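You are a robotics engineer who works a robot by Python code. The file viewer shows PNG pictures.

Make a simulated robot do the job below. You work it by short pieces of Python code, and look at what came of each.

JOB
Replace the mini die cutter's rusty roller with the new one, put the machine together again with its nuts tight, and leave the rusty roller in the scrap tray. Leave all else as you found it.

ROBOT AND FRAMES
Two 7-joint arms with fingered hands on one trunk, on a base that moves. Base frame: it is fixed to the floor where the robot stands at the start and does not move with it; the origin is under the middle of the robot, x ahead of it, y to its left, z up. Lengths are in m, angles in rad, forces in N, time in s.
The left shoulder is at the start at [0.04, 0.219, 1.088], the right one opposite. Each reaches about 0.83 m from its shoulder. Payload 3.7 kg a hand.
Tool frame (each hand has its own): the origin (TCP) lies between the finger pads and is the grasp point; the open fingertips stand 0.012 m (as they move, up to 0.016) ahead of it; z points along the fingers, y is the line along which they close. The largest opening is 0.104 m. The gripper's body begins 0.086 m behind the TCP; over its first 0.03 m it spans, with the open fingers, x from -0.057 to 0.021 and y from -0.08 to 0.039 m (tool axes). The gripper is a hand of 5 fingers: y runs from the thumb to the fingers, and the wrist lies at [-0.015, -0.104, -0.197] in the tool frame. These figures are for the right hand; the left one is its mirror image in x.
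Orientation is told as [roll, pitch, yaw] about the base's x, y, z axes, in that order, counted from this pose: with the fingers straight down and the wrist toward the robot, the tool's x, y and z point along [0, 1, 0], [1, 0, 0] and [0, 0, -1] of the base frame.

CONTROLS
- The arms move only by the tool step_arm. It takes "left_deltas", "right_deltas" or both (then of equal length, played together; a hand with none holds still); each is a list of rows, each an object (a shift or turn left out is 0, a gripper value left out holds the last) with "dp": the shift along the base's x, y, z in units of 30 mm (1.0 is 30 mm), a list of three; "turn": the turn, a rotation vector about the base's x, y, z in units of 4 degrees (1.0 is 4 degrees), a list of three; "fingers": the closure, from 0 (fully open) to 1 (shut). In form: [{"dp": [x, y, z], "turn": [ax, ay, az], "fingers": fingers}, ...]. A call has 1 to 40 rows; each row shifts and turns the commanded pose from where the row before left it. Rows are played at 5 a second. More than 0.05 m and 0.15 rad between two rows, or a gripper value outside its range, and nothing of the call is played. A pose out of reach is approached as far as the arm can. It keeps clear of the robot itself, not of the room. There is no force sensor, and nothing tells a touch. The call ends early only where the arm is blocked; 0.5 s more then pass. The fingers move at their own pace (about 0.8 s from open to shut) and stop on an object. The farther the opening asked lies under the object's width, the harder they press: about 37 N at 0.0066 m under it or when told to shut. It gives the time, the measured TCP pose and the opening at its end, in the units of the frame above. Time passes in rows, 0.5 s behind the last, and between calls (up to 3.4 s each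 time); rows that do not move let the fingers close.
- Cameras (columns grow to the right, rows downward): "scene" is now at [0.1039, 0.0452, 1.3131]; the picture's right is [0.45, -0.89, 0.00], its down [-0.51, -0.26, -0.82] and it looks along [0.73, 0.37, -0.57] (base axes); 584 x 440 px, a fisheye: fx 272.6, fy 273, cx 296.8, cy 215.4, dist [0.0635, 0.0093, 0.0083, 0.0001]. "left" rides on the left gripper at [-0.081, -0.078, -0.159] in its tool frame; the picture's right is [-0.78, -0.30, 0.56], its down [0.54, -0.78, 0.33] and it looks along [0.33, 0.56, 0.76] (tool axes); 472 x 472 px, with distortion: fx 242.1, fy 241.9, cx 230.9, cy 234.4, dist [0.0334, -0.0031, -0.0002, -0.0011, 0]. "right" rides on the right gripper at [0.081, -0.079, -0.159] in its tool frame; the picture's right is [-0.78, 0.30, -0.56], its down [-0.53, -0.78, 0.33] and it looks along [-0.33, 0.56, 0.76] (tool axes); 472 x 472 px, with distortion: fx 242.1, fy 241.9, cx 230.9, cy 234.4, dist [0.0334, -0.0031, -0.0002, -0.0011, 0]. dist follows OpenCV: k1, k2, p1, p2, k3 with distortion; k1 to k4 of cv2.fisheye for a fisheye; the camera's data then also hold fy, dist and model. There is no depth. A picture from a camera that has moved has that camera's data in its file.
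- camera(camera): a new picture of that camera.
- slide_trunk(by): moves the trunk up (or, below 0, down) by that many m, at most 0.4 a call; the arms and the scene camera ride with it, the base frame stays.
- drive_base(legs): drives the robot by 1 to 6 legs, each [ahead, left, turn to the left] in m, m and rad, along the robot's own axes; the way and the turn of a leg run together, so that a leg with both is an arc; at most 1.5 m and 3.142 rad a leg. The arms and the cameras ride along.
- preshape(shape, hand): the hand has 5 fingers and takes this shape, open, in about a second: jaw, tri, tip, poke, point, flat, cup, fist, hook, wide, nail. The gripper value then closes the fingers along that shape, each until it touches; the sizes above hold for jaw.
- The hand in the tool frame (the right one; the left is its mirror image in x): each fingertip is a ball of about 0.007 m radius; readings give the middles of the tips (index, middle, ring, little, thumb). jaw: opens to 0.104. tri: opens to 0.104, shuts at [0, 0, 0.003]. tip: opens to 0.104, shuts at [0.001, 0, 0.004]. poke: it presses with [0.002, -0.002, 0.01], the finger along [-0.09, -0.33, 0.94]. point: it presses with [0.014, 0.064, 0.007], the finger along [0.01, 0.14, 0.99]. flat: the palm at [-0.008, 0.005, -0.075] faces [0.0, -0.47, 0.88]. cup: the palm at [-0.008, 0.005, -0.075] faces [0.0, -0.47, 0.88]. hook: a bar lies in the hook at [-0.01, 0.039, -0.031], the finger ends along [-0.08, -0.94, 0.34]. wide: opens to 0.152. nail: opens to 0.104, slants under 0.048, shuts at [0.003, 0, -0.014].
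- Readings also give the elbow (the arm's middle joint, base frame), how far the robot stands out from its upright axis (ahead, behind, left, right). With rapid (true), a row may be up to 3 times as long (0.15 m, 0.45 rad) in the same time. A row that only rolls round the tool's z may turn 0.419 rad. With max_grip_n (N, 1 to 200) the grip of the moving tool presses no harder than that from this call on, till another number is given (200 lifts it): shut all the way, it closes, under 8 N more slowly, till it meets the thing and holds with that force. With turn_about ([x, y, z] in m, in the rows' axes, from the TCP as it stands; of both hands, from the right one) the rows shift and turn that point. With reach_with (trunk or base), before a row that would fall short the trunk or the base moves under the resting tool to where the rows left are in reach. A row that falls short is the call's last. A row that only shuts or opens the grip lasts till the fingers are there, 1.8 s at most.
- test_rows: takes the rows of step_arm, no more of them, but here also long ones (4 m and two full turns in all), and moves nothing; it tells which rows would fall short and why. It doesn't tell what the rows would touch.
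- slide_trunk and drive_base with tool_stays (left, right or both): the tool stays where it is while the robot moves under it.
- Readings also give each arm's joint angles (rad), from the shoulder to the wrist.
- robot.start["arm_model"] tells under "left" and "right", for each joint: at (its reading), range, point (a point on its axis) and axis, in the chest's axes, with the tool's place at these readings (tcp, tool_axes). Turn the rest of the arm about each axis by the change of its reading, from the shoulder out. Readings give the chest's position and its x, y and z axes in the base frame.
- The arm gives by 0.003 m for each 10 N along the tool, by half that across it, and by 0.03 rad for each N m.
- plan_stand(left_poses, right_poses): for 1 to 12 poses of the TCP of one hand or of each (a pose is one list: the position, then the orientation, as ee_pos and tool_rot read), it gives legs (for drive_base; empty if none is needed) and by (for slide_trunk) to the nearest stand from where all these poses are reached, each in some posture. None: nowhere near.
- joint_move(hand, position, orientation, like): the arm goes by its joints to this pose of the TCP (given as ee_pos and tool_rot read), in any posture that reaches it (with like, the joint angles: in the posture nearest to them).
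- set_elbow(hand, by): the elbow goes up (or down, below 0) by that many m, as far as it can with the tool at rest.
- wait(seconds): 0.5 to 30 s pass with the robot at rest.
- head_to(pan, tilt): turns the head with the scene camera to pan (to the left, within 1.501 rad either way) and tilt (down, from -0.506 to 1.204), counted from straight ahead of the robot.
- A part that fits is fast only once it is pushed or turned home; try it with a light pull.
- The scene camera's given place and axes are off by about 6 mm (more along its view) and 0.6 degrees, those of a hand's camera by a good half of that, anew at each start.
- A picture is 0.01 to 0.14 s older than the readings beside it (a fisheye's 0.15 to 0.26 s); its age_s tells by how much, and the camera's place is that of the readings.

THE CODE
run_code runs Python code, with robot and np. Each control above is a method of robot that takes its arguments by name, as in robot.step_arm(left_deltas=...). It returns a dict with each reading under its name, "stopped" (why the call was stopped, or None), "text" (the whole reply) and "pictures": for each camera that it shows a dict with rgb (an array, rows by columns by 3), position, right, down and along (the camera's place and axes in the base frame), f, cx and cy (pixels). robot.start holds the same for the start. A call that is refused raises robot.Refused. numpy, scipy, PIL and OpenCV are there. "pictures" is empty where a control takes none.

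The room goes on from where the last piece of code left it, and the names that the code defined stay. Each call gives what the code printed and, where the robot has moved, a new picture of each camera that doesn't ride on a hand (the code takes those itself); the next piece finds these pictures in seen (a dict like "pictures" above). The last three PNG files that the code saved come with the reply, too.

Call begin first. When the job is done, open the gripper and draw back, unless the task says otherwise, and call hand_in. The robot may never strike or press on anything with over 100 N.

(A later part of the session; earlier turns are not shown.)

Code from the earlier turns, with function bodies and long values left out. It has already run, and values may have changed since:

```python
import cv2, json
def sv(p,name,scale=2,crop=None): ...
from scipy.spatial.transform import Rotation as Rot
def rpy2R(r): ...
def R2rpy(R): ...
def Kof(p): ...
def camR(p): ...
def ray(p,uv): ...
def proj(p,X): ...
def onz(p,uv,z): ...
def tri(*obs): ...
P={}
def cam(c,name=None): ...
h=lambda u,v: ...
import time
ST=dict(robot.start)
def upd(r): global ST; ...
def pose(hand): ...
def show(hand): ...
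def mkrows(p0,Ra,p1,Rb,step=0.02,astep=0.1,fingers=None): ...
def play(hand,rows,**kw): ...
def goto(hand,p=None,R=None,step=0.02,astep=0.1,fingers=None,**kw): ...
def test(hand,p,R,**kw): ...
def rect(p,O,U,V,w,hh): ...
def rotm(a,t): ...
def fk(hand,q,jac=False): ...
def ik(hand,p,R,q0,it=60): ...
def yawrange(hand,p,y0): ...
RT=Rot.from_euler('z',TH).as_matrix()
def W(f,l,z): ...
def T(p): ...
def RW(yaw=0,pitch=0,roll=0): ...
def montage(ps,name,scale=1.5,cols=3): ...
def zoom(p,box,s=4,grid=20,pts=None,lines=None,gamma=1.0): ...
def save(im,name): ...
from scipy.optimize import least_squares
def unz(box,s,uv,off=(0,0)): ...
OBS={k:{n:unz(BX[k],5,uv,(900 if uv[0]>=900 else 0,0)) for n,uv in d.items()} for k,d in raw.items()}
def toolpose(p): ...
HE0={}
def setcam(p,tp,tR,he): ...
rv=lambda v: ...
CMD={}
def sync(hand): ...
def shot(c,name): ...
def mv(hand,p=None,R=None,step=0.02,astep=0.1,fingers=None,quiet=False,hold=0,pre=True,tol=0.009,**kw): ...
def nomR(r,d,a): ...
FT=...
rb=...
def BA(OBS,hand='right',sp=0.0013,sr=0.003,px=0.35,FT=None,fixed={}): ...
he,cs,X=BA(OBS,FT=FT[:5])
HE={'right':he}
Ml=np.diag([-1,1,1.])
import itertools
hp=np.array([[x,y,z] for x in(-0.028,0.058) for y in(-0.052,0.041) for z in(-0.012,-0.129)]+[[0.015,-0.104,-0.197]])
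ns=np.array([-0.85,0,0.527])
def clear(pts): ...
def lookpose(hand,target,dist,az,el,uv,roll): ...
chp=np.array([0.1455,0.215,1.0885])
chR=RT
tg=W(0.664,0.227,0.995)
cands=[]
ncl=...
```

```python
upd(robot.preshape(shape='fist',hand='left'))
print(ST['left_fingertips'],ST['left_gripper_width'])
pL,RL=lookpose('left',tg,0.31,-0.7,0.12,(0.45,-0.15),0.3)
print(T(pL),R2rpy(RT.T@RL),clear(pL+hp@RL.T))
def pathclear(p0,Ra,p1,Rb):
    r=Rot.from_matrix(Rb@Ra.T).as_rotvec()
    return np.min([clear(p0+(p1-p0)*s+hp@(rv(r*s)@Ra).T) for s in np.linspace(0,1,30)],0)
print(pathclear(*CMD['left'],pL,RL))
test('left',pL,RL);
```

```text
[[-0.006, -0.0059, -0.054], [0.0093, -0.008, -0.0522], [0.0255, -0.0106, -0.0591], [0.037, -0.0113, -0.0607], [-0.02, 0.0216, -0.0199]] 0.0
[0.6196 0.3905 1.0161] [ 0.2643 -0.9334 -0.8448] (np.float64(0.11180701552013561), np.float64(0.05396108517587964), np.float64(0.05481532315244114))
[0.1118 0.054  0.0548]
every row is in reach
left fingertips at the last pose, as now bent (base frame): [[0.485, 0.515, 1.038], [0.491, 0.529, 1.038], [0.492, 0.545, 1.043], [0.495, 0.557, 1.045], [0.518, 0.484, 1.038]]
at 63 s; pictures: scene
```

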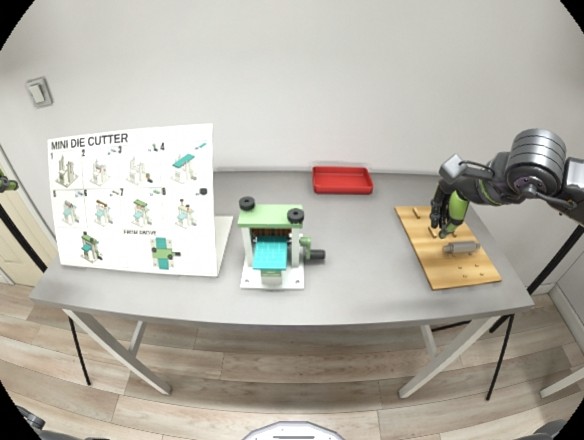

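```python
mv('left',pL,RL,step=0.02,astep=0.08)
p=shot('left','L0');sv(p,'left.png');print(ST['left_joint angles'],ST['left_elbow'])
def vcam(c,target,fov=0.3,size=800,up=(0,0,1),aspect=0.75):
    # virtual upright pinhole view of the picture c, aimed at target; fov = width in m at the target
    o=np.array(c['position']);a=np.array(target)-o;d=np.linalg.norm(a);a/=d
    r=np.cross(a,np.array(up,float));r/=np.linalg.norm(r);dn=np.cross(a,r)
    f=size*d/fov;H=int(size*aspect)
    v=dict(position=o,right=r,down=dn,along=a,f=f,fy=f,cx=size/2,cy=H/2,dist=np.zeros(5),model='radial')
    gs=8;u,w=np.meshgrid(np.arange(0,size+gs,gs),np.arange(0,H+gs,gs))
    Xs=o+a+((u-size/2)/f).reshape(-1,1)*r+((w-H/2)/f).reshape(-1,1)*dn
    uv=proj(c,Xs).reshape(*u.shape,2).astype(np.float32)
    uu,ww=np.meshgrid(np.arange(size,dtype=np.float32)/gs,np.arange(H,dtype=np.float32)/gs)
    m=cv2.remap(uv,uu,ww,cv2.INTER_LINEAR)
    v['rgb']=cv2.remap(c['rgb'],m[...,0],m[...,1],cv2.INTER_CUBIC)
    return v
v=vcam(p,W(0.664,0.227,0.96),0.26,1200);save(v['rgb'],'a.png')
```

```text
left T [0.6181 0.39   1.0162] err mm [-1.5 -0.5  0.1] rot err [ 0.001 -0.002  0.003] w 0.0
[-0.119, 0.974, 0.265, 2.407, 1.222, -0.476, -0.157] [0.0942, 0.6967, 0.9104]
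at 68 s; pictures: scene, left.png, a.png
```

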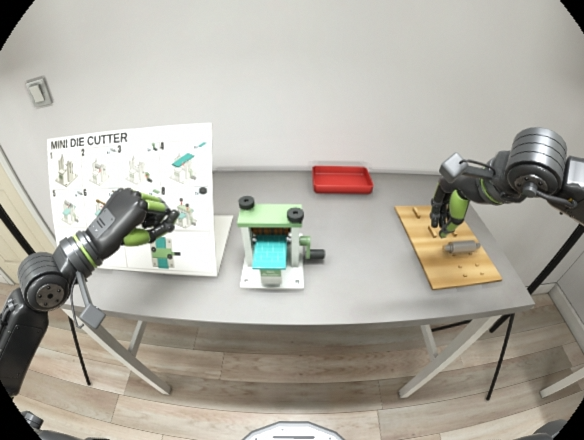

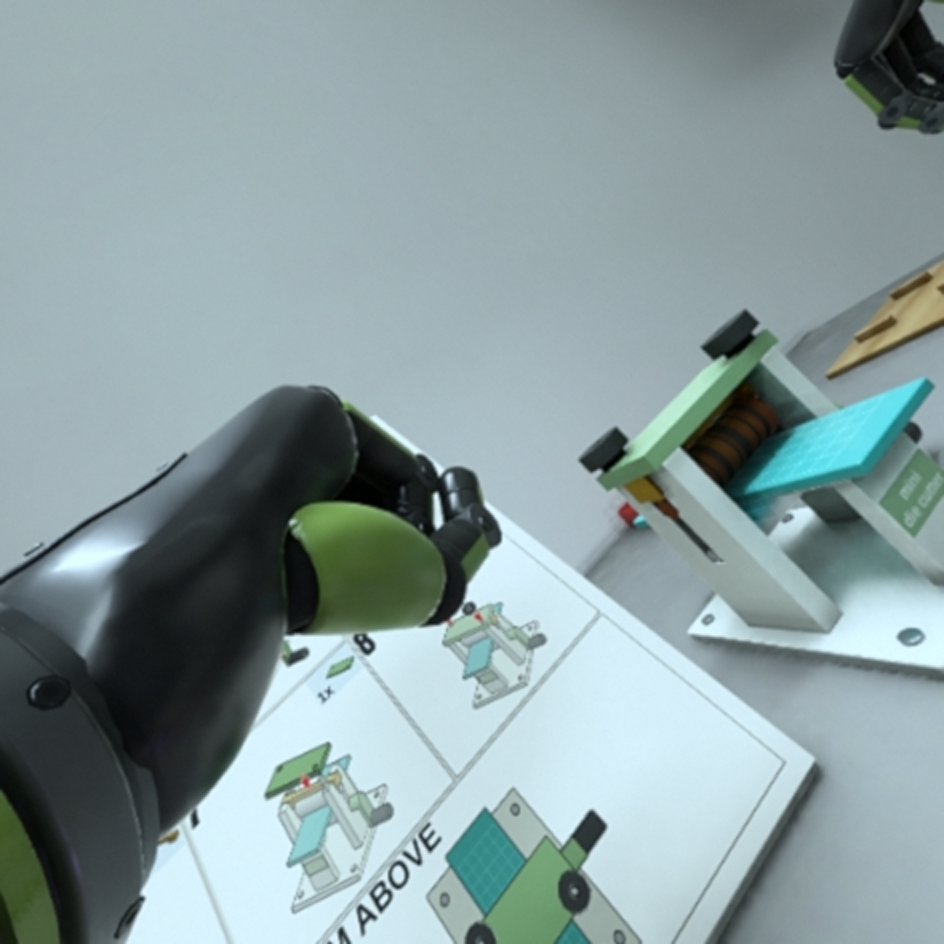

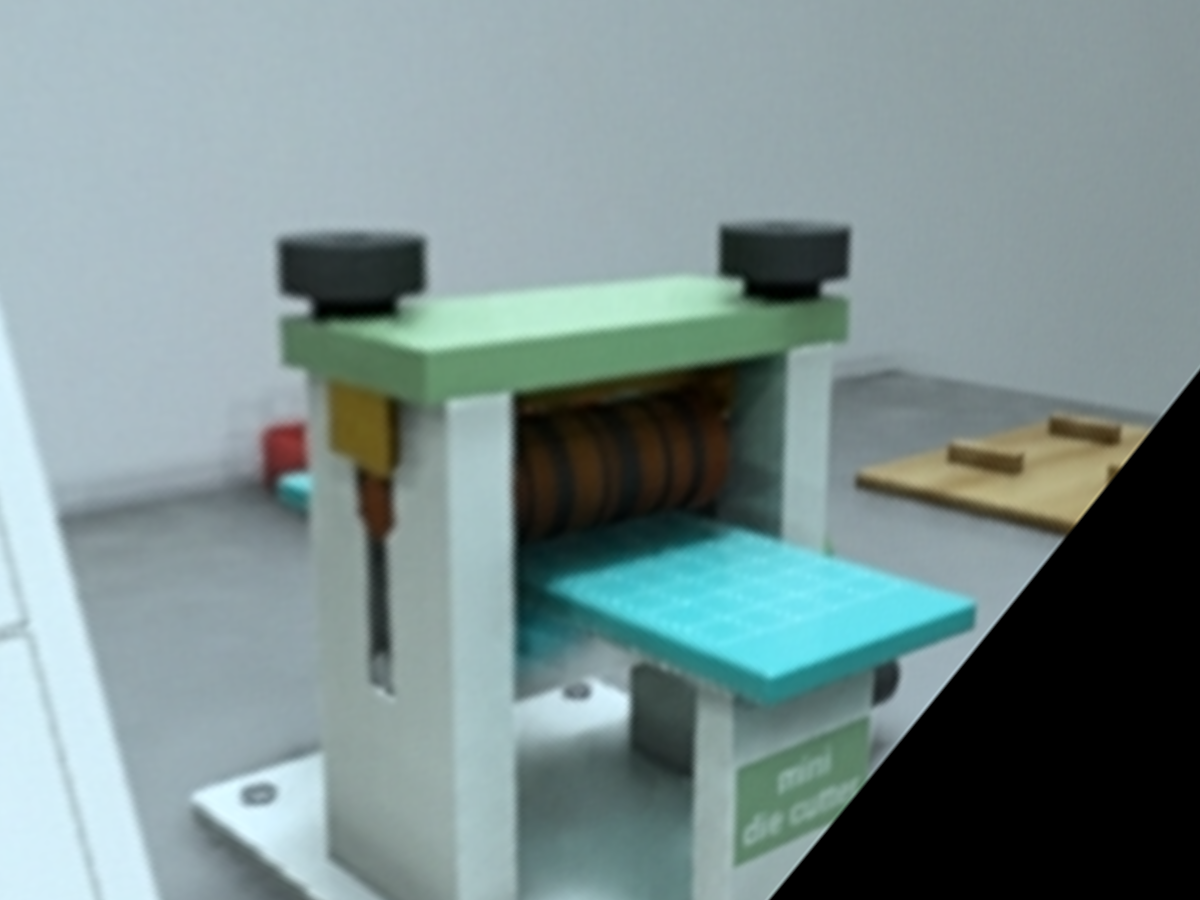

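```python
from scipy.ndimage import map_coordinates
M0=np.array([0.6635,0.2273,0.9917])
def Mw(x,y,z): return RT@(M0+np.array([x,y,z]))
def Mi(p): return np.array(p)@RT-M0
def fproj(c,X):
    if c['model']=='fisheye': return proj(c,X)
    Q=(X-c['position'])@np.array([c['right'],c['down'],c['along']]).T
    x=Q[:,0]/Q[:,2];y=Q[:,1]/Q[:,2];r2=x*x+y*y;k1,k2,p1,p2,k3=c['dist']
    g=1+k1*r2+k2*r2*r2+k3*r2**3
    return np.c_[c['f']*(x*g+2*p1*x*y+p2*(r2+2*x*x))+c['cx'],c['fy']*(y*g+p1*(r2+2*y*y)+2*p2*x*y)+c['cy']]
def hsv(rgb): return cv2.cvtColor(np.clip(rgb,0,255).astype(np.uint8).reshape(-1,1,3),cv2.COLOR_RGB2HSV).reshape(-1,3).astype(float)
COL={'teal':lambda h:(h[:,0]>80)&(h[:,0]<100)&(h[:,1]>95)&(h[:,2]>60),
     'white':lambda h:(h[:,1]<55)&(h[:,2]>165),
     'green':lambda h:(h[:,0]>44)&(h[:,0]<78)&(h[:,1]>35)&(h[:,1]<130)&(h[:,2]>60),
     'black':lambda h:(h[:,2]<100),
     'brass':lambda h:(h[:,0]>12)&(h[:,0]<32)&(h[:,1]>110),
     'any':lambda h:h[:,0]>=0}
# a shape: dict(kind box/cyl, o centre, R axes, h half sizes, col)
def box(o,hs,col=None,R=None): return dict(kind='box',o=np.array(o,float),R=RT if R is None else R,h=np.array(hs,float),col=col)
def cyl(o,r,hh,col=None,R=None): return dict(kind='cyl',o=np.array(o,float),R=RT if R is None else R,h=np.array([r,r,hh],float),col=col)
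def mbox(x0,x1,y0,y1,z0,z1,col=None): return box(Mw((x0+x1)/2,(y0+y1)/2,(z0+z1)/2),[abs(x1-x0)/2,abs(y1-y0)/2,abs(z1-z0)/2],col)
def U2W(s,U): return s['o']+(U*s['h'])@s['R'].T
def sil(s,o,ds=0.002,alledges=False):
    e=(o-s['o'])@s['R']/s['h'];out=[]
    if s['kind']=='box':
        for a in range(3):
            b,c=(a+1)%3,(a+2)%3
            for sb in(-1,1):
                for sc in(-1,1):
                    vb,vc=sb*e[b]>1,sc*e[c]>1
                    if (vb!=vc) or (alledges and vb and vc):
                        n=max(3,int(2*s['h'][a]/ds));U=np.zeros((n,3));U[:,a]=np.linspace(-1,1,n) if alledges else (np.arange(n)+0.5)/n*2-1;U[:,b]=sb;U[:,c]=sc
                        D=np.zeros((n,3));D[:,a]=1;out.append((U,D))
    else:
        rr=np.hypot(e[0],e[1]);a0=np.arctan2(e[1],e[0]);da=np.arccos(min(1,1/rr))
        for sg in(-1,1):
            if rr>1:
                a=a0+sg*da;n=max(2,int(2*s['h'][2]/ds));z=np.linspace(-1,1,n) if alledges else (np.arange(n)+0.5)/n*2-1
                out.append((np.c_[np.cos(a)+0*z,np.sin(a)+0*z,z],np.tile([0,0,1.],(n,1))))
            vis=sg*e[2]>1
            lo,hi=(a0+da,a0+2*np.pi-da) if vis else (a0-da,a0+da)
            if vis and alledges: lo,hi=0,2*np.pi
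            a=np.linspace(lo,hi,max(4,int((hi-lo)*s['h'][0]/ds*1.5)))
            out.append((np.c_[np.cos(a),np.sin(a),sg+0*a],np.c_[-np.sin(a),np.cos(a),0*a]))
    return out
def occl(s,o,X,m=0.0):
    hh=s['h']+m;a=(o-s['o'])@s['R']/hh;d=(X-s['o'])@s['R']/hh-a
    with np.errstate(all='ignore'):
        t1=(-1-a)/d;t2=(1-a)/d;lo=np.minimum(t1,t2);hi=np.maximum(t1,t2)
        if s['kind']=='cyl':
            A=d[:,0]**2+d[:,1]**2;B=d[:,0]*a[0]+d[:,1]*a[1];Cc=a[0]**2+a[1]**2-1;disc=B*B-A*Cc;sq=np.sqrt(np.maximum(disc,0))
            lo[:,0]=lo[:,1]=np.where(disc>0,(-B-sq)/A,9);hi[:,0]=hi[:,1]=(-B+sq)/A
    return (lo.max(1)<hi.min(1))&(lo.max(1)<0.995)&(hi.min(1)>0)
def wire(c,shapes,col=(255,0,255),occ=True):
    L=[]
    for k,s in shapes.items():
        for U,D in sil(s,c['position'],0.001,True):
            Xw=U2W(s,U);vis=np.ones(len(U),bool)
            if occ:
                for k2,s2 in shapes.items():
                    if k2!=k: vis&=~occl(s2,c['position'],Xw,-0.0002)
            uv=fproj(c,Xw)
            for seg in np.split(np.arange(len(U)),np.where(np.diff(vis.astype(int)))[0]+1):
                if vis[seg[0]] and len(seg)>1: L.append((uv[seg],col))
    return L
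def findedges(c,shapes,rad=3.0,use=None,mask=None):
    im=c['rgb'].astype(float);out=[];o=c['position']
    for k,s in shapes.items():
        if not s['col'] or (use and k not in use): continue
        E=sil(s,o);U=np.vstack([e[0] for e in E]);D=np.vstack([e[1] for e in E])
        Xw=U2W(s,U);ok=np.ones(len(U),bool)
        for k2,s2 in shapes.items():
            if k2!=k: ok&=~occl(s2,o,Xw,0.0015)
        uv=fproj(c,Xw);t=fproj(c,U2W(s,U+1e-3*D))-uv;t/=np.linalg.norm(t,axis=1,keepdims=True);n=np.c_[-t[:,1],t[:,0]]
        n*=np.sign(((uv-fproj(c,s['o'][None]))*n).sum(1))[:,None]
        ok&=(uv>6).all(1)&(uv[:,0]<im.shape[1]-7)&(uv[:,1]<im.shape[0]-7)
        if mask is not None: ok&=~mask[np.clip(uv[:,1].astype(int),0,im.shape[0]-1),np.clip(uv[:,0].astype(int),0,im.shape[1]-1)]
        U,uv,t,n=U[ok],uv[ok],t[ok],n[ok]
        if not len(U):continue
        ss=np.arange(-rad-2.5,rad+2.51,0.25)
        Q=uv[:,None,None]+ss[None,:,None,None]*n[:,None,None]+np.array([-1,0,1.])[None,None,:,None]*t[:,None,None]
        pr=np.stack([map_coordinates(im[...,ch],[Q[...,1],Q[...,0]],order=1,mode='nearest').mean(2) for ch in range(3)],-1)
        g=np.zeros(pr.shape[:2]);g[:,3:-3]=np.linalg.norm(pr[:,6:]-pr[:,:-6],axis=2)
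        ins=COL[s['col']](hsv(pr)).reshape(g.shape);gi=np.zeros_like(ins);gi[:,7:]=ins[:,:-7]
        sc=g*gi*(abs(ss)<=rad)*np.exp(-0.5*(ss/rad)**2)
        j=sc.argmax(1);ar=np.arange(len(j));j=np.clip(j,4,len(ss)-5)
        for _ in range(2): j=np.clip(j+(g[ar,j+1]>g[ar,j])*1-(g[ar,j-1]>g[ar,j])*1,4,len(ss)-5)
        w=np.stack([np.maximum(g[ar,j+d]-0.6*g[ar,j],0) for d in range(-4,5)],1);off=(w*np.arange(-4,5)).sum(1)/np.maximum(w.sum(1),1e-9)
        good=(sc.max(1)>22)&(g[ar,j]>=g[ar,j+1])&(g[ar,j]>=g[ar,j-1])
        if good.any(): out.append((k,U[good],(uv+n*(ss[j]+0.25*off)[:,None])[good],n[good]))
    return out
def eres(c,shapes,E,sig=0.5):
    if not E: return np.zeros(0)
    Xw=np.vstack([U2W(shapes[k],U) for k,U,uv,n in E]);r=((fproj(c,Xw)-np.vstack([e[2] for e in E]))*np.vstack([e[3] for e in E])).sum(1)/sig
    return np.sign(r)*np.sqrt(np.log1p(r*r))*0.5
DIM=dict(tx0=-0.0854,tx1=0.0858,ty0=-0.029,ty1=0.029,tz0=-0.057,tz1=-0.0515,bx=0.077,by=0.0625,bz0=-0.131,bz1=-0.1255,px=0.0273,py=0.0578,pt=0.010,nx=0.0173,ny=0.0456,nr=0.0148,nz0=0.0045,nz1=0.0166)
def machine(d=None,top=True,nuts=('L','R')):
    d=d or DIM
    S=dict(teal=mbox(d['tx0'],d['tx1'],d['ty0'],d['ty1'],d['tz0'],d['tz1'],'teal'),base=mbox(-d['bx'],d['bx'],-d['by'],d['by'],d['bz0'],d['bz1'],'white'),
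      postL=mbox(-0.0245,0.0245,0.0385,0.053,d['bz1'],-d['pt']),postR=mbox(-0.0245,0.0245,-0.053,-0.0385,d['bz1'],-d['pt']),
      crank=mbox(-0.011,0.011,-0.11,-0.053,-0.115,-0.06),roll=mbox(-0.015,0.015,-0.036,0.036,-0.051,-0.021))
    if top:S['plate']=mbox(-d['px'],d['px'],-d['py'],d['py'],-d['pt'],0,'green')
    for nn in nuts:
        sg=1 if nn=='L' else -1
        S['nut'+nn]=cyl(Mw(sg*d['nx'],sg*d['ny'],(d['nz0']+d['nz1'])/2),d['nr'],(d['nz1']-d['nz0'])/2,'black')
    return S
def perturb(c,x,about):
    q=dict(c);Rr=rv(x[3:6]);q['position']=about+Rr@(c['position']-about)+x[:3]
    for k in('right','down','along'):q[k]=Rr@c[k]
    if 'tp' in c: q['tp']=about+Rr@(c['tp']-about)+x[:3];q['tR']=Rr@c['tR']
    return q
def fitcam(c,shapes,sp=0.002,sr=0.005,rads=(4,2.5,1.5),use=None,mask=None,verbose=True):
    about=c.get('tp',c['position']);x=np.zeros(6)
    for rad in rads:
        E=findedges(perturb(c,x,about),shapes,rad,use,mask)
        s=least_squares(lambda x:np.r_[x[:3]/sp,x[3:]/sr,eres(perturb(c,x,about),shapes,E)],x,x_scale=1e-3);x=s.x
    q=perturb(c,x,about);q['E']=E
    if verbose: print('fit dT mm',np.round(T(x[:3])*1e3,1),'dR',T(x[3:]),'n',[(e[0],len(e[1])) for e in E],'rms',np.round(np.sqrt(np.mean(s.fun[6:]**2)),2),'sd',np.round(np.sqrt(np.diag(np.linalg.inv(s.jac.T@s.jac)))[:3]*1e3,2))
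    return q
def over(c,shapes,target,fov=0.2,size=800,up=(0,0,1),aspect=0.75,pts=None,occ=True,gamma=1.0):
    v=vcam(c,target,fov,size,up,aspect)
    return zoom(v,(0,0,size,int(size*aspect)),1,0,lines=wire(v,shapes,occ=occ) if shapes else None,pts=None if pts is None else fproj(v,np.array(pts).reshape(-1,3)),gamma=gamma)
HE['left']=HE0['left']
cL=setcam(P['L0'],*toolpose(P['L0']),HE['left'])
cL=fitcam(cL,machine(),0.004,0.008,(6,4,2.5,1.5))
CS={k:fitcam(cs[k],machine()) for k in ['c0','c1','c2','c3','c4','c5']};CS['L0']=cL
montage([over(CS[k],machine(),Mw(0,0,-0.04),0.26,800) for k in ['L0','c5','c3','c4']],'a.png',1,2)
```

```text
fit dT mm [-9.8  5.2  4.2] dR [ 0.0144  0.0119 -0.0089] n [('teal', 90), ('base', 103), ('plate', 136), ('nutL', 61), ('nutR', 65)] rms 0.4 sd [0.64 0.42 0.36]
fit dT mm [ 0.2 -0.  -0.4] dR [-0.0018  0.0026  0.0018] n [('teal', 144), ('base', 137), ('plate', 104), ('nutL', 81), ('nutR', 80)] rms 0.19 sd [0.38 0.3  0.4 ]
fit dT mm [-0.3 -0.1  0.7] dR [-0.0014  0.0025  0.0016] n [('teal', 144), ('base', 137), ('plate', 116), ('nutL', 80), ('nutR', 81)] rms 0.24 sd [0.32 0.25 0.31]
fit dT mm [ 0.4 -0.1 -0. ] dR [-0.0013  0.0054 -0.0001] n [('teal', 145), ('base', 137), ('plate', 125), ('nutL', 78), ('nutR', 80)] rms 0.26 sd [0.36 0.28 0.37]
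fit dT mm [-0.5 -0.2  0.5] dR [-0.0025  0.002  -0.0033] n [('teal', 154), ('base', 93), ('plate', 137), ('nutL', 81), ('nutR', 81)] rms 0.3 sd [0.32 0.32 0.36]
fit dT mm [-0.3 -0.2 -0.1] dR [ 0.     -0.0004  0.0019] n [('teal', 146), ('base', 139), ('plate', 108), ('nutL', 38), ('nutR', 81)] rms 0.21 sd [0.25 0.26 0.35]
fit dT mm [-0.5  0.1  2.2] dR [-0.002   0.0131 -0.0004] n [('teal', 99), ('base', 147), ('plate', 128), ('nutL', 75), ('nutR', 80)] rms 0.35 sd [0.49 0.32 0.32]
at 68 s; pictures: a.png
```

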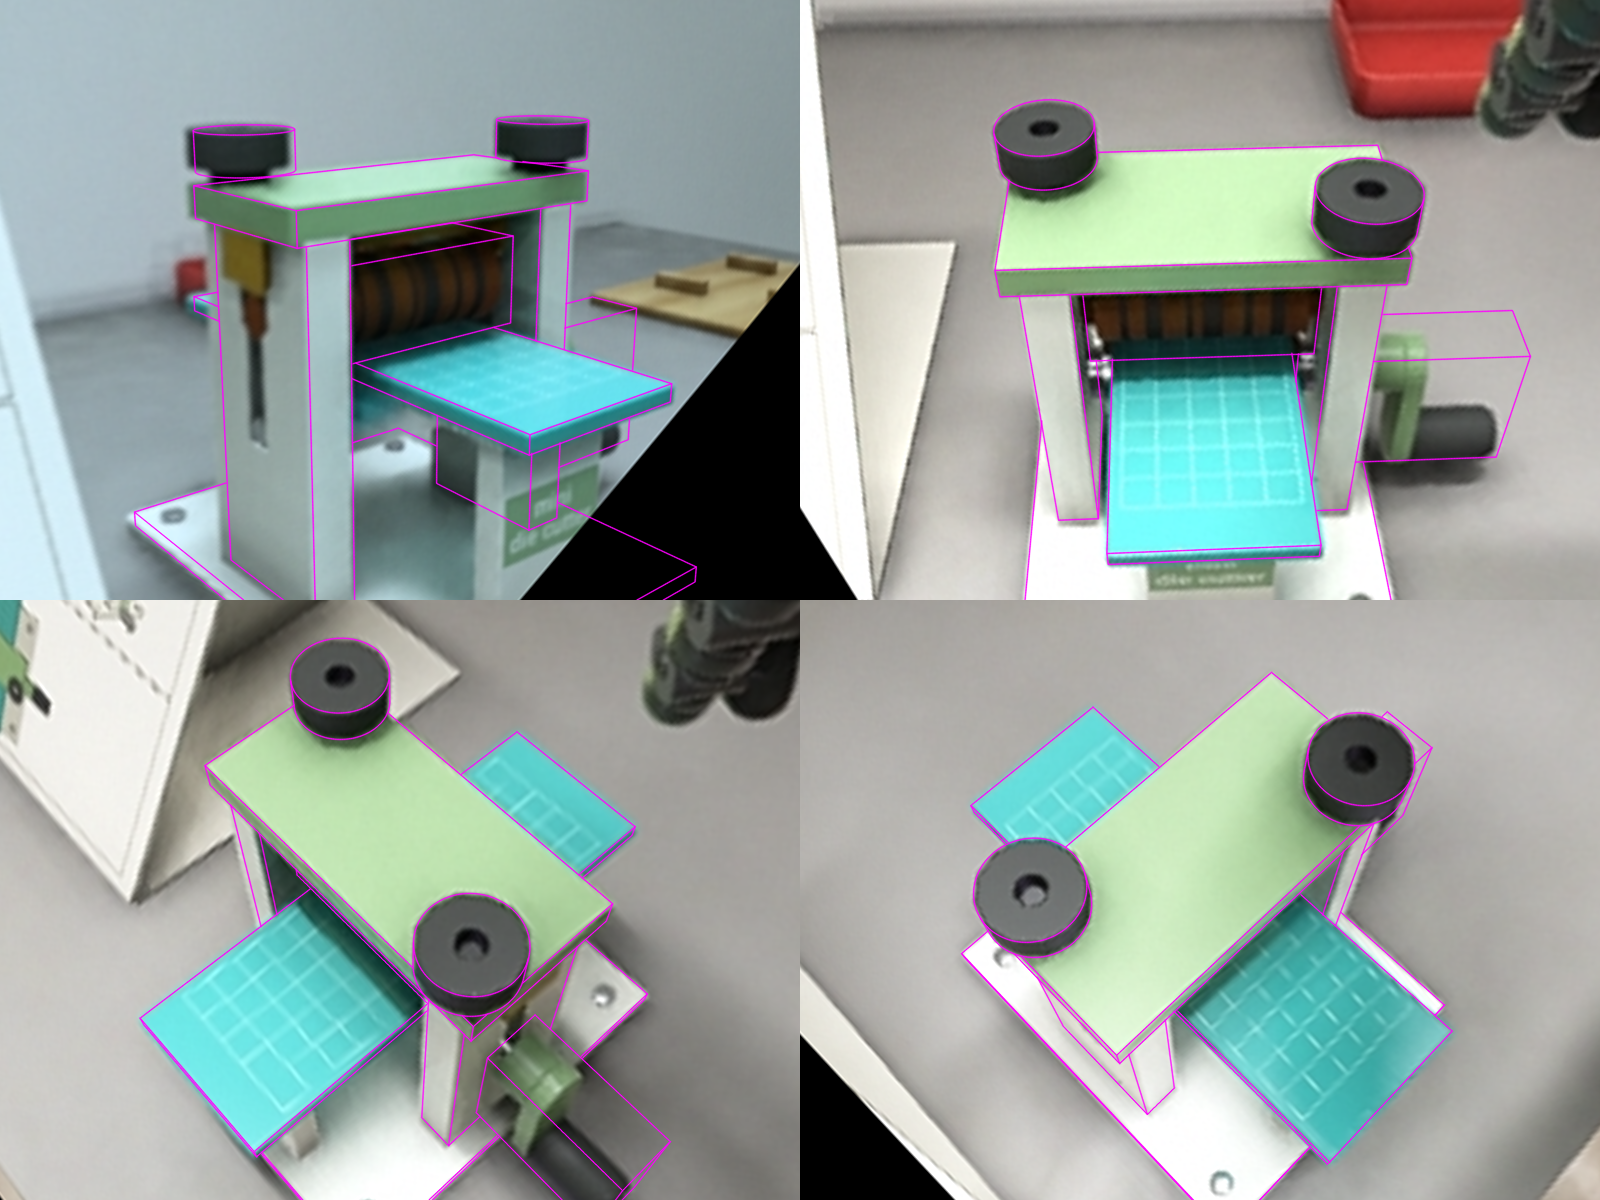

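```python
mv('right',W(0.62,-0.05,1.06),RW(0))
upd(robot.preshape(shape='tri',hand='right'));mv('right',fingers=0.5,hold=2)
nR=np.array([-DIM['nx'],-DIM['ny']]);nL=-nR
mv('right',Mw(*nR,0.06),RW(0))
for y in(1.2,-1.6):
    robot_t=robot.test_rows(right_deltas=mkrows(*CMD['right'],CMD['right'][0],RW(y),0.03,0.1));print(y,robot_t['text'][:400])
for i,y in enumerate((0,0.45,0.9,-0.45,-0.9)):
    mv('right',Mw(*nR,0.06),RW(y),astep=0.12);shot('right','h%d'%i);print(ST['right_joint angles'],ST['right_elbow'])
    if i in(2,4): shot('left','Lh%d'%i)
montage([P['h%d'%i] for i in range(5)]+[P['Lh4']],'a.png',1.25)
```

```text
right T [ 0.6191 -0.0517  1.0587] err mm [-0.9 -1.7 -1.3] rot err [ 0.001 -0.005  0.   ] w 0.0102
right T [ 0.6191 -0.0522  1.0583] err mm [-0.9 -2.2 -1.7] rot err [ 0.002 -0.005  0.001] w 0.0521
right T [0.6479 0.1798 1.0485] err mm [ 1.7 -1.9 -3.2] rot err [ 0.001 -0.005  0.   ] w 0.0521
1.2 right hand would fall short: row 12 (row 12: joint 7 at its end (1 is at the shoulder); short by 0.0 m and 0.087 rad; another posture of the arm reaches the last pose; with reach_with the robot looks for a place from which the rows are in reach)
right fingertips at the last pose, as now bent (base frame): [[0.596, 0.337, 1.046], [0.613, 0.334, 1.046], [0.623, 0.292, 1.105], [0.633, 0.289, 1.112], 
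-1.6 every row is in reach
right fingertips at the last pose, as now bent (base frame): [[0.613, 0.272, 1.046], [0.597, 0.269, 1.046], [0.573, 0.306, 1.105], [0.562, 0.305, 1.112], [0.594, 0.337, 1.047]]
right T [0.6482 0.1805 1.05  ] err mm [ 2.  -1.2 -1.7] rot err [ 0.001 -0.005  0.001] w 0.0521
[2.115, 0.335, -1.669, 1.812, -1.7, 1.463, -1.655] [0.5007, -0.03, 1.2474]
right T [0.6475 0.1796 1.0491] err mm [ 1.3 -2.1 -2.6] rot err [-0.004  0.     0.002] w 0.0521
[2.028, 0.461, -1.59, 1.834, -1.658, 1.264, -2.147] [0.5094, -0.0644, 1.2177]
right T [0.6474 0.1796 1.049 ] err mm [ 1.2 -2.1 -2.7] rot err [-0.003  0.003 -0.002] w 0.0521
[1.911, 0.52, -1.487, 1.754, -1.473, 1.161, -2.735] [0.5195, -0.0801, 1.1872]
right T [0.6465 0.1818 1.0509] err mm [ 0.3  0.1 -0.8] rot err [ 0.005  0.002 -0.001] w 0.0521
[2.173, 0.185, -1.728, 1.686, -1.6, 1.672, -1.269] [0.4904, 0.0174, 1.2621]
right T [0.6465 0.1819 1.0506] err mm [ 0.3  0.2 -1.1] rot err [ 0.001 -0.    -0.004] w 0.0521
[2.211, 0.026, -1.827, 1.482, -1.421, 1.826, -0.946] [0.4808, 0.0628, 1.2749]
at 82 s; pictures: scene, a.png
```

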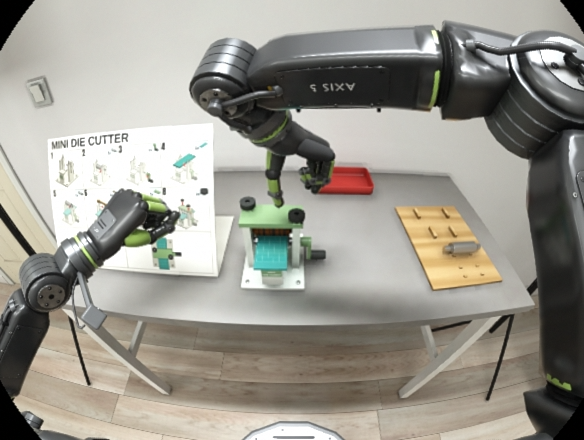

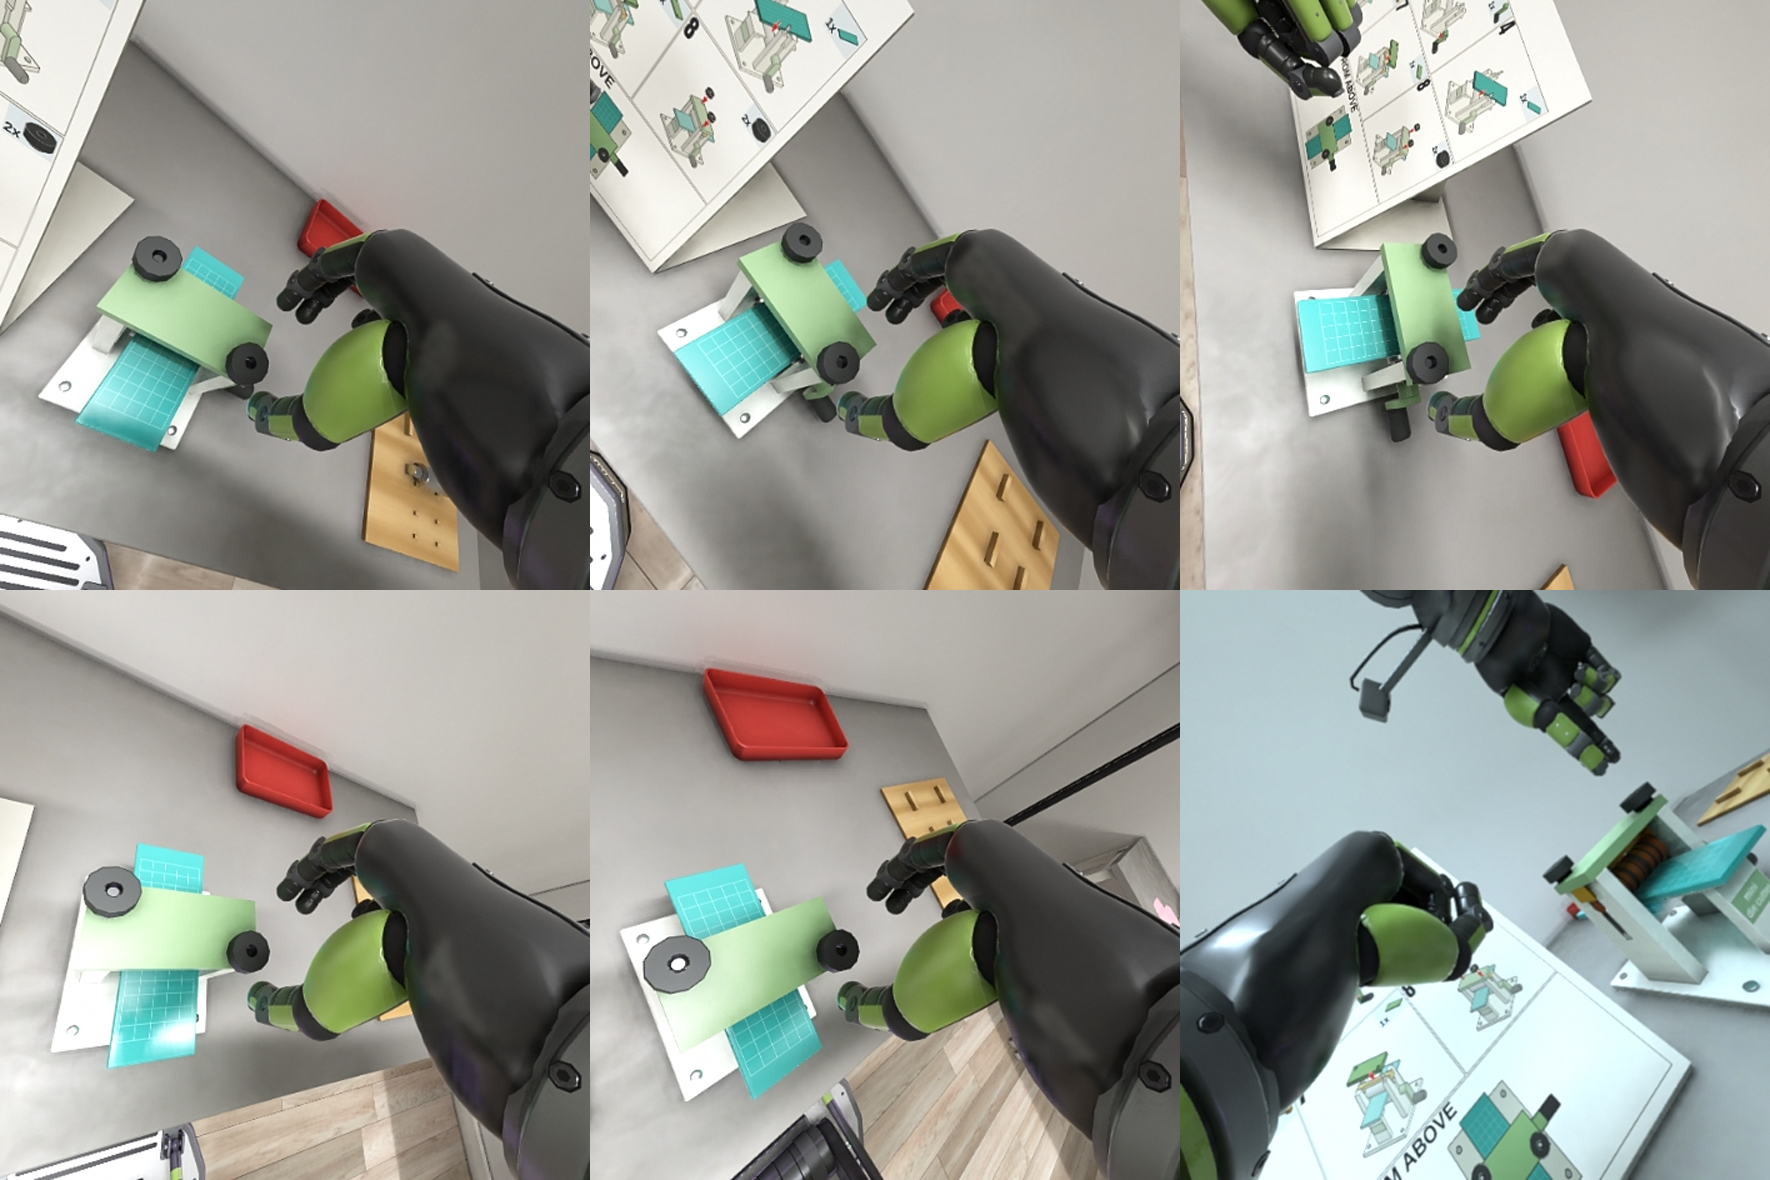

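```python
from scipy.sparse import lil_matrix
def handmask(p,extra=0):
    # pixels that belong to the hand: dark or lime, connected to the lower corner
    hh=cv2.cvtColor(p['rgb'],cv2.COLOR_RGB2HSV).astype(int)
    m=((hh[...,0]>33)&(hh[...,0]<47)&(hh[...,1]>115)).astype(np.uint8)
    return cv2.dilate(cv2.morphologyEx(m,cv2.MORPH_OPEN,np.ones((3,3),np.uint8)),np.ones((7,7),np.uint8))>0
def joint(keys,init,dkeys,shapesf=lambda d,k:machine(d),rads=(2.5,1.5)):
    global M0,DIM
    nd=len(dkeys);base=dict(DIM);Mb=M0.copy();n0=nd+3+6
    x=np.zeros(n0+6*len(keys))
    x[nd+3:nd+6]=HE['right'][0]-HE0['right'][0];x[nd+6:nd+9]=Rot.from_matrix(HE['right'][1]@HE0['right'][1].T).as_rotvec()
    def un(x):
        global M0
        d=dict(base)
        for i,k in enumerate(dkeys):d[k]=base[k]+x[i]
        M0=Mb+x[nd:nd+3];he=(HE0['right'][0]+x[nd+3:nd+6],rv(x[nd+6:nd+9])@HE0['right'][1])
        return d,he,{k:perturb(init[k],x[n0+6*i:n0+6*i+6],Mw(0,0,0)*0+RT@Mb) for i,k in enumerate(keys)}
    for rad in rads:
        d,he,C=un(x);E={k:findedges(C[k],shapesf(d,k),rad) for k in keys}
        def blocks(x):
            d,he,C=un(x);out=[]
            c=setcam(P['c0'],np.zeros(3),np.eye(3),he)
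            out.append(np.r_[x[:nd]/0.003,x[nd+3:nd+6]/0.002,x[nd+6:nd+9]/0.004,np.mean([proj(c,np.array(a))-b for a,b in FT[:5]],0)/0.7])
            for k in keys:
                c=C[k];tp,tR=toolpose(P[k]);H=he if P[k]['cam']=='right' else HE0['left'];f=1 if P[k]['cam']=='right' else 2.5
                R_=camR(c)@H[1].T;p_=c['position']-R_@H[0]
                out.append(np.r_[(p_-tp)/0.0013/f,Rot.from_matrix(R_@tR.T).as_rotvec()/0.003/f,eres(c,shapesf(d,k),E[k])])
            return out
        B=blocks(x);Sp=lil_matrix((sum(map(len,B)),len(x)),dtype=int);Sp[:,:n0]=1;o=len(B[0])
        for i,b in enumerate(B[1:]):Sp[o:o+len(b),n0+6*i:n0+6*i+6]=1;o+=len(b)
        from scipy.optimize._numdiff import approx_derivative
        f=lambda x:np.concatenate(blocks(x))
        s=least_squares(f,x,jac=lambda x:approx_derivative(f,x,method='2-point',abs_step=1e-6,sparsity=Sp).toarray(),x_scale=1e-3,max_nfev=15);x=s.x
    d,he,C=un(x);DIM=d;HE['right']=he
    sd=np.sqrt(np.diag(np.linalg.inv(s.jac.T@s.jac)))
    print('M0',M0,sd[nd:nd+3],'he',x[nd+3:nd+9],sd[nd+3:nd+9]);print({k:round(d[k]*1e3,1) for k in dkeys})
    for k in keys:
        c=C[k];H=he if P[k]['cam']=='right' else HE0['left'];c['tR']=camR(c)@H[1].T;c['tp']=c['position']-c['tR']@H[0];tp,tR=toolpose(P[k])
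        print(k,'vis-read',np.round(T(c['tp']-tp)*1e3,1),np.round(T(Rot.from_matrix(c['tR']@tR.T).as_rotvec()),4),*(['vis-cmd',np.round(T(c['tp']-P[k]['cmd'][0])*1e3,1),T(Rot.from_matrix(c['tR']@P[k]['cmd'][1].T).as_rotvec())] if 'cmd' in P[k] else []))
    return C
for i in range(5):
    k='h%d'%i;CS[k]=fitcam(setcam(P[k],*toolpose(P[k]),HE['right']),machine(),verbose=False)
t0=time.time()
CS=joint(list(CS),CS,list(DIM));print(time.time()-t0)
montage([over(CS[k],machine(),Mw(0,0,-0.04),0.26,800) for k in ['L0','h0']],'a.png',1,2)
```

```text
M0 [0.6646 0.2267 0.9918] [0.0007 0.0006 0.0012] he [-0.002   0.0029  0.0025  0.0009 -0.0023 -0.0019] [0.0006 0.0008 0.0012 0.0014 0.001  0.001 ]
{'tx0': np.float64(-85.6), 'tx1': np.float64(85.7), 'ty0': np.float64(-29.0), 'ty1': np.float64(29.1), 'tz0': np.float64(-56.4), 'tz1': np.float64(-50.7), 'bx': np.float64(76.7), 'by': np.float64(62.4), 'bz0': np.float64(-125.8), 'bz1': np.float64(-124.3), 'px': np.float64(27.3), 'py': np.float64(57.6), 'pt': np.float64(10.3), 'nx': np.float64(17.2), 'ny': np.float64(45.6), 'nr': np.float64(14.9), 'nz0': np.float64(5.1), 'nz1': np.float64(15.8)}
c0 vis-read [ 0.8 -0.6  1. ] [-0.0004 -0.0006  0.0008]
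c1 vis-read [ 0.4 -0.8  0.8] [-0.0008 -0.0012  0.0008]
c2 vis-read [ 0.2 -0.4  0.7] [-0.0001  0.001  -0.0002]
c3 vis-read [ 0.4 -1.   0.7] [-0.0007 -0.0004  0.0003]
c4 vis-read [-0.9 -0.2 -1. ] [ 0.0007 -0.0012 -0.0021]
c5 vis-read [-1.   0.6 -0.9] [-0.001   0.0009 -0.    ]
L0 vis-read [-5.9  0.5  1.2] [ 0.0042  0.0055 -0.0052] vis-cmd [-7.4 -0.   1.3] [ 0.0053  0.0034 -0.0024]
h0 vis-read [ 0.6 -0.  -0.9] [-0.0007  0.0017 -0.0007] vis-cmd [ 2.5 -1.2 -2.6] [ 0.0003 -0.0033  0.0003]
h1 vis-read [0.3 1.8 0.1] [-0.0004  0.0004 -0.002 ] vis-cmd [ 1.6 -0.3 -2.5] [-0.004   0.0009  0.    ]
h2 vis-read [0.8 1.9 0.7] [-0.0013 -0.0006 -0.0006] vis-cmd [ 1.9 -0.3 -2. ] [-0.0038  0.0027 -0.0026]
h3 vis-read [ 0.2 -0.6 -0.7] [ 0.0006 -0.0021  0.005 ] vis-cmd [ 0.5 -0.5 -1.5] [ 0.0059 -0.0003  0.004 ]
h4 vis-read [-0.4 -0.3 -0.6] [ 0.0006 -0.0004 -0.0009] vis-cmd [-0.1 -0.1 -1.7] [ 0.002  -0.0006 -0.0049]
8.159896612167358
at 82 s; pictures: a.png
```

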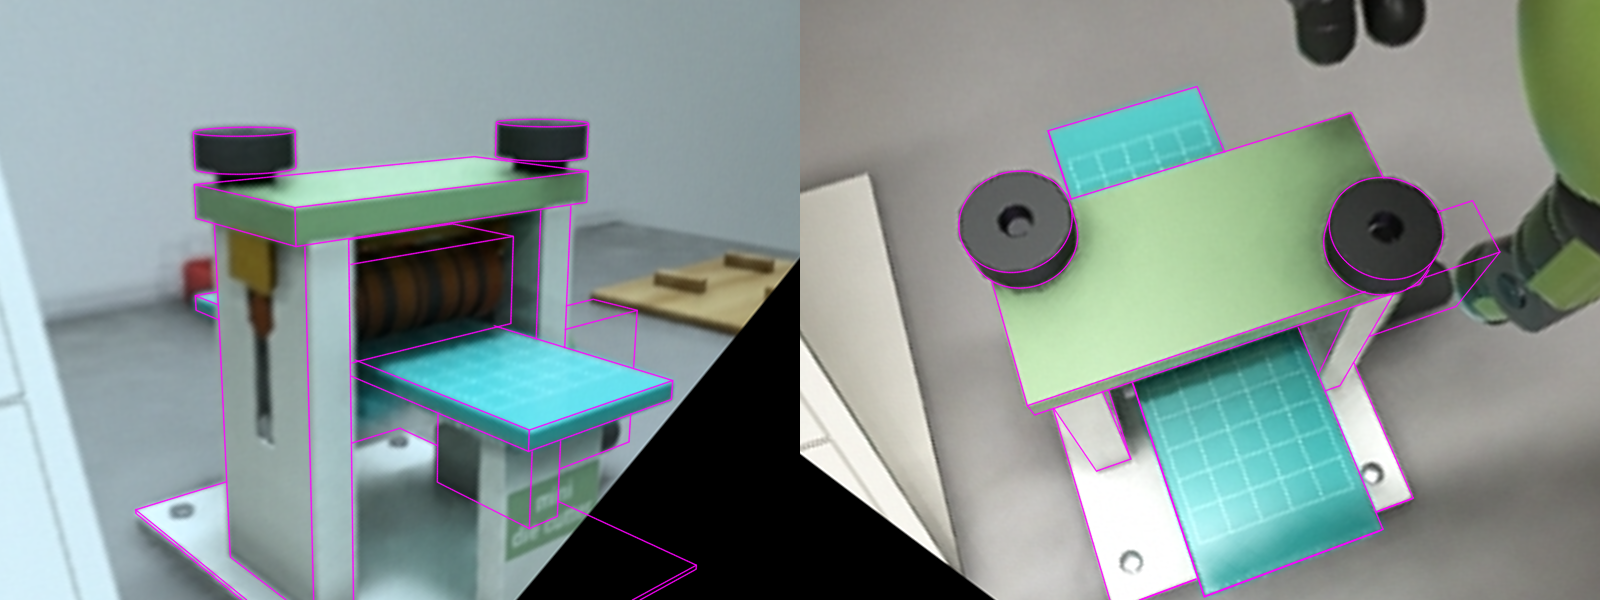

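```python
CL=CS['L0']
def leftview(name):
    p=shot('left',name);q=dict(CL);q['rgb']=p['rgb'];CS[name]=q;return q
def tips(tp,tR,hand='right'): return tp+np.array(ST[hand+'_fingertips'])@tR.T
def handshapes(tp,tR):
    # rough occluders for the right hand, from the fingertips
    S={}
    for i,t in enumerate(np.array(ST['right_fingertips'])):
        S['f%d'%i]=cyl(tp+tR@(t+np.array([0,0.004*np.sign(t[1]),-0.022])),0.0115,0.031,None,tR)
    return S
def rview(name,shapes=None,verbose=True,**kw):
    p=shot('right',name);c=setcam(p,*toolpose(p),HE['right'])
    if shapes is not None:
        c=fitcam(c,{**shapes,**handshapes(c['tp'],c['tR'])},0.001,0.0015,mask=handmask(p),verbose=verbose,**kw)
        if verbose: print('  tcp M mm',np.round(Mi(c['tp'])*1e3,1),'rpy',R2rpy(RT.T@c['tR']),'vis-cmd',np.round(T(c['tp']-CMD['right'][0])*1e3,1))
    CS[name]=c;return c
def both(name,shapes,target,fov=0.14,draw=None,fn='a.png',size=800):
    c=rview(name,shapes);l=leftview('L'+name);tt=tips(c['tp'],c['tR'])
    montage([over(c,draw,target,fov,size,pts=tt),over(l,draw,target,fov,size,pts=tt)],fn,1,2);return c,l
CMD['right']=(CMD['right'][0]+W(0.0012,-0.0005,-0.002),CMD['right'][1])
nR=np.array([-DIM['nx'],-DIM['ny']]);nL=-nR
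mv('right',Mw(*nR,0.035),RW(-0.9),step=0.01)
mv('right',Mw(*nR,0.0155),RW(-0.9),step=0.005)
c,l=both('n0',machine(),Mw(*nR,0.015))
```

```text
right T [0.648  0.1809 1.0278] err mm [ 0.6 -0.3  1. ] rot err [ 0.004  0.    -0.004] w 0.0521
right T [0.646  0.1809 1.0084] err mm [-1.4 -0.3  1.1] rot err [ 0.004  0.    -0.004] w 0.0521
fit dT mm [ 0.5 -0.  -0.6] dR [-0.0015  0.0002  0.0006] n [('teal', 137), ('base', 134), ('plate', 80), ('nutL', 59), ('nutR', 74)] rms 0.19 sd [0.08 0.08 0.17]
  tcp M mm [-18.1 -45.9  16.1] rpy [ 0.0009  0.002  -0.9034] vis-cmd [-1.  -0.3  0.6]
at 84 s; pictures: scene, a.png
```

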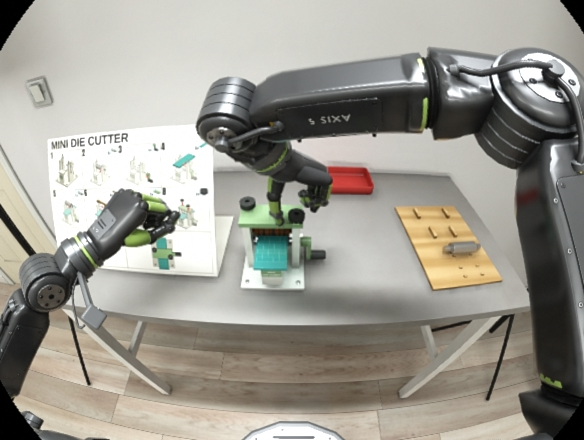

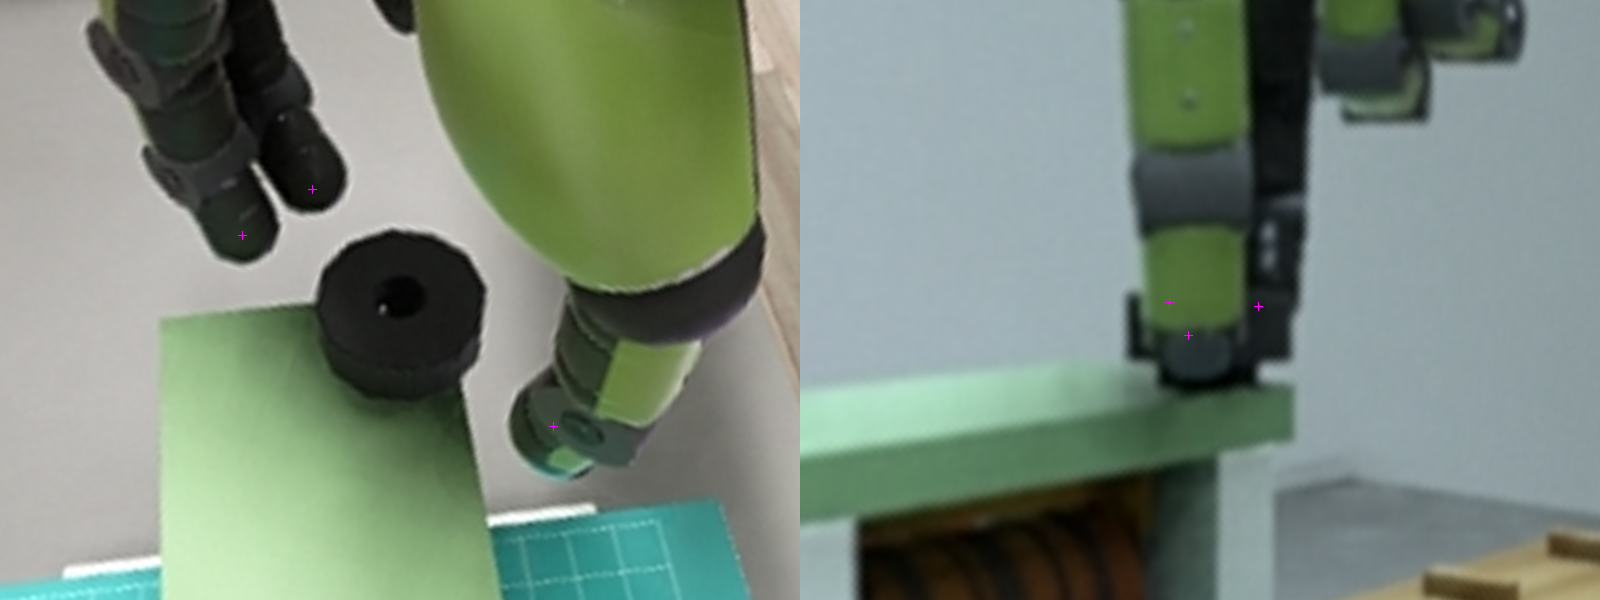

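```python
mv('right',Mw(*nR,0.0142),step=0.005)
mv('right',fingers=1.0,hold=3,max_grip_n=35);print(ST['right_fingertips'])
c1=rview('n1',machine())
mv('right',None,RW(-0.9+0.26),astep=0.04);print(ST['right_fingertips'])
c2=rview('n2',machine())
mv('right',None,RW(0),astep=0.06);print(ST['right_fingertips'])
c3=rview('n3',machine());l=leftview('Ln3')
def topv(c,tg,fov=0.07,size=500,gamma=0.6):
    return zoom(vcam(c,tg,fov,size,(0,0,1),1.0),(0,0,size,size),1,0,gamma=gamma)
montage([topv(c,Mw(*nR,0.015)) for c in (c1,c2,c3,l)],'a.png',1,4)
```

```text
right T [0.6462 0.1812 1.0064] err mm [-1.3  0.1  0.4] rot err [ 0.002 -0.001 -0.002] w 0.0521
right T [0.6464 0.1809 1.0062] err mm [-1.  -0.3  0.2] rot err [ 0.002  0.003 -0.004] w 0.0144
[[0.0125, 0.0137, 0.004], [-0.007, 0.0171, 0.0038], [-0.0238, -0.0075, -0.0626], [-0.0368, -0.0066, -0.0681], [0.0002, -0.0182, 0.0024]]
fit dT mm [ 0.4 -0.4 -0.2] dR [-0.0007 -0.0015 -0.0005] n [('teal', 153), ('base', 142), ('plate', 74), ('nutL', 45), ('nutR', 15)] rms 0.19 sd [0.09 0.08 0.19]
  tcp M mm [-17.9 -46.3  14.2] rpy [-0.0002  0.0016 -0.9045] vis-cmd [-0.7 -0.7 -0. ]
right T [0.6468 0.1808 1.006 ] err mm [-0.6 -0.3  0. ] rot err [-0.005 -0.003 -0.002] w 0.0146
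[[0.0079, 0.0155, 0.0041], [-0.0076, 0.0162, 0.0045], [-0.0248, -0.0041, -0.0649], [-0.037, -0.0047, -0.0702], [0.0023, -0.0179, 0.0029]]
fit dT mm [ 0.9 -0.5 -0.2] dR [ 0.0011 -0.0016 -0.0062] n [('teal', 141), ('base', 101), ('plate', 64), ('nutL', 20), ('nutR', 15)] rms 0.36 sd [0.12 0.13 0.24]
  tcp M mm [-16.9 -46.4  14.1] rpy [-0.0002 -0.0056 -0.6482] vis-cmd [ 0.3 -0.8 -0.1]
right T [0.6472 0.1807 1.0061] err mm [-0.3 -0.4  0.1] rot err [-0.002 -0.002 -0.006] w 0.0132
[[0.0118, 0.0134, 0.0039], [-0.0072, 0.0176, 0.0039], [-0.0248, -0.0041, -0.0649], [-0.037, -0.0047, -0.0702], [0.0012, -0.0179, 0.0039]]
fit dT mm [ 0.8 -0.2  0. ] dR [-0.0004 -0.0003  0.001 ] n [('teal', 132), ('base', 93), ('plate', 95), ('nutL', 80), ('nutR', 14)] rms 0.2 sd [0.13 0.09 0.19]
  tcp M mm [-16.6 -46.2  14.3] rpy [-0.0024 -0.0023 -0.005 ] vis-cmd [ 0.6 -0.6  0.1]
at 91 s; pictures: scene, a.png
```

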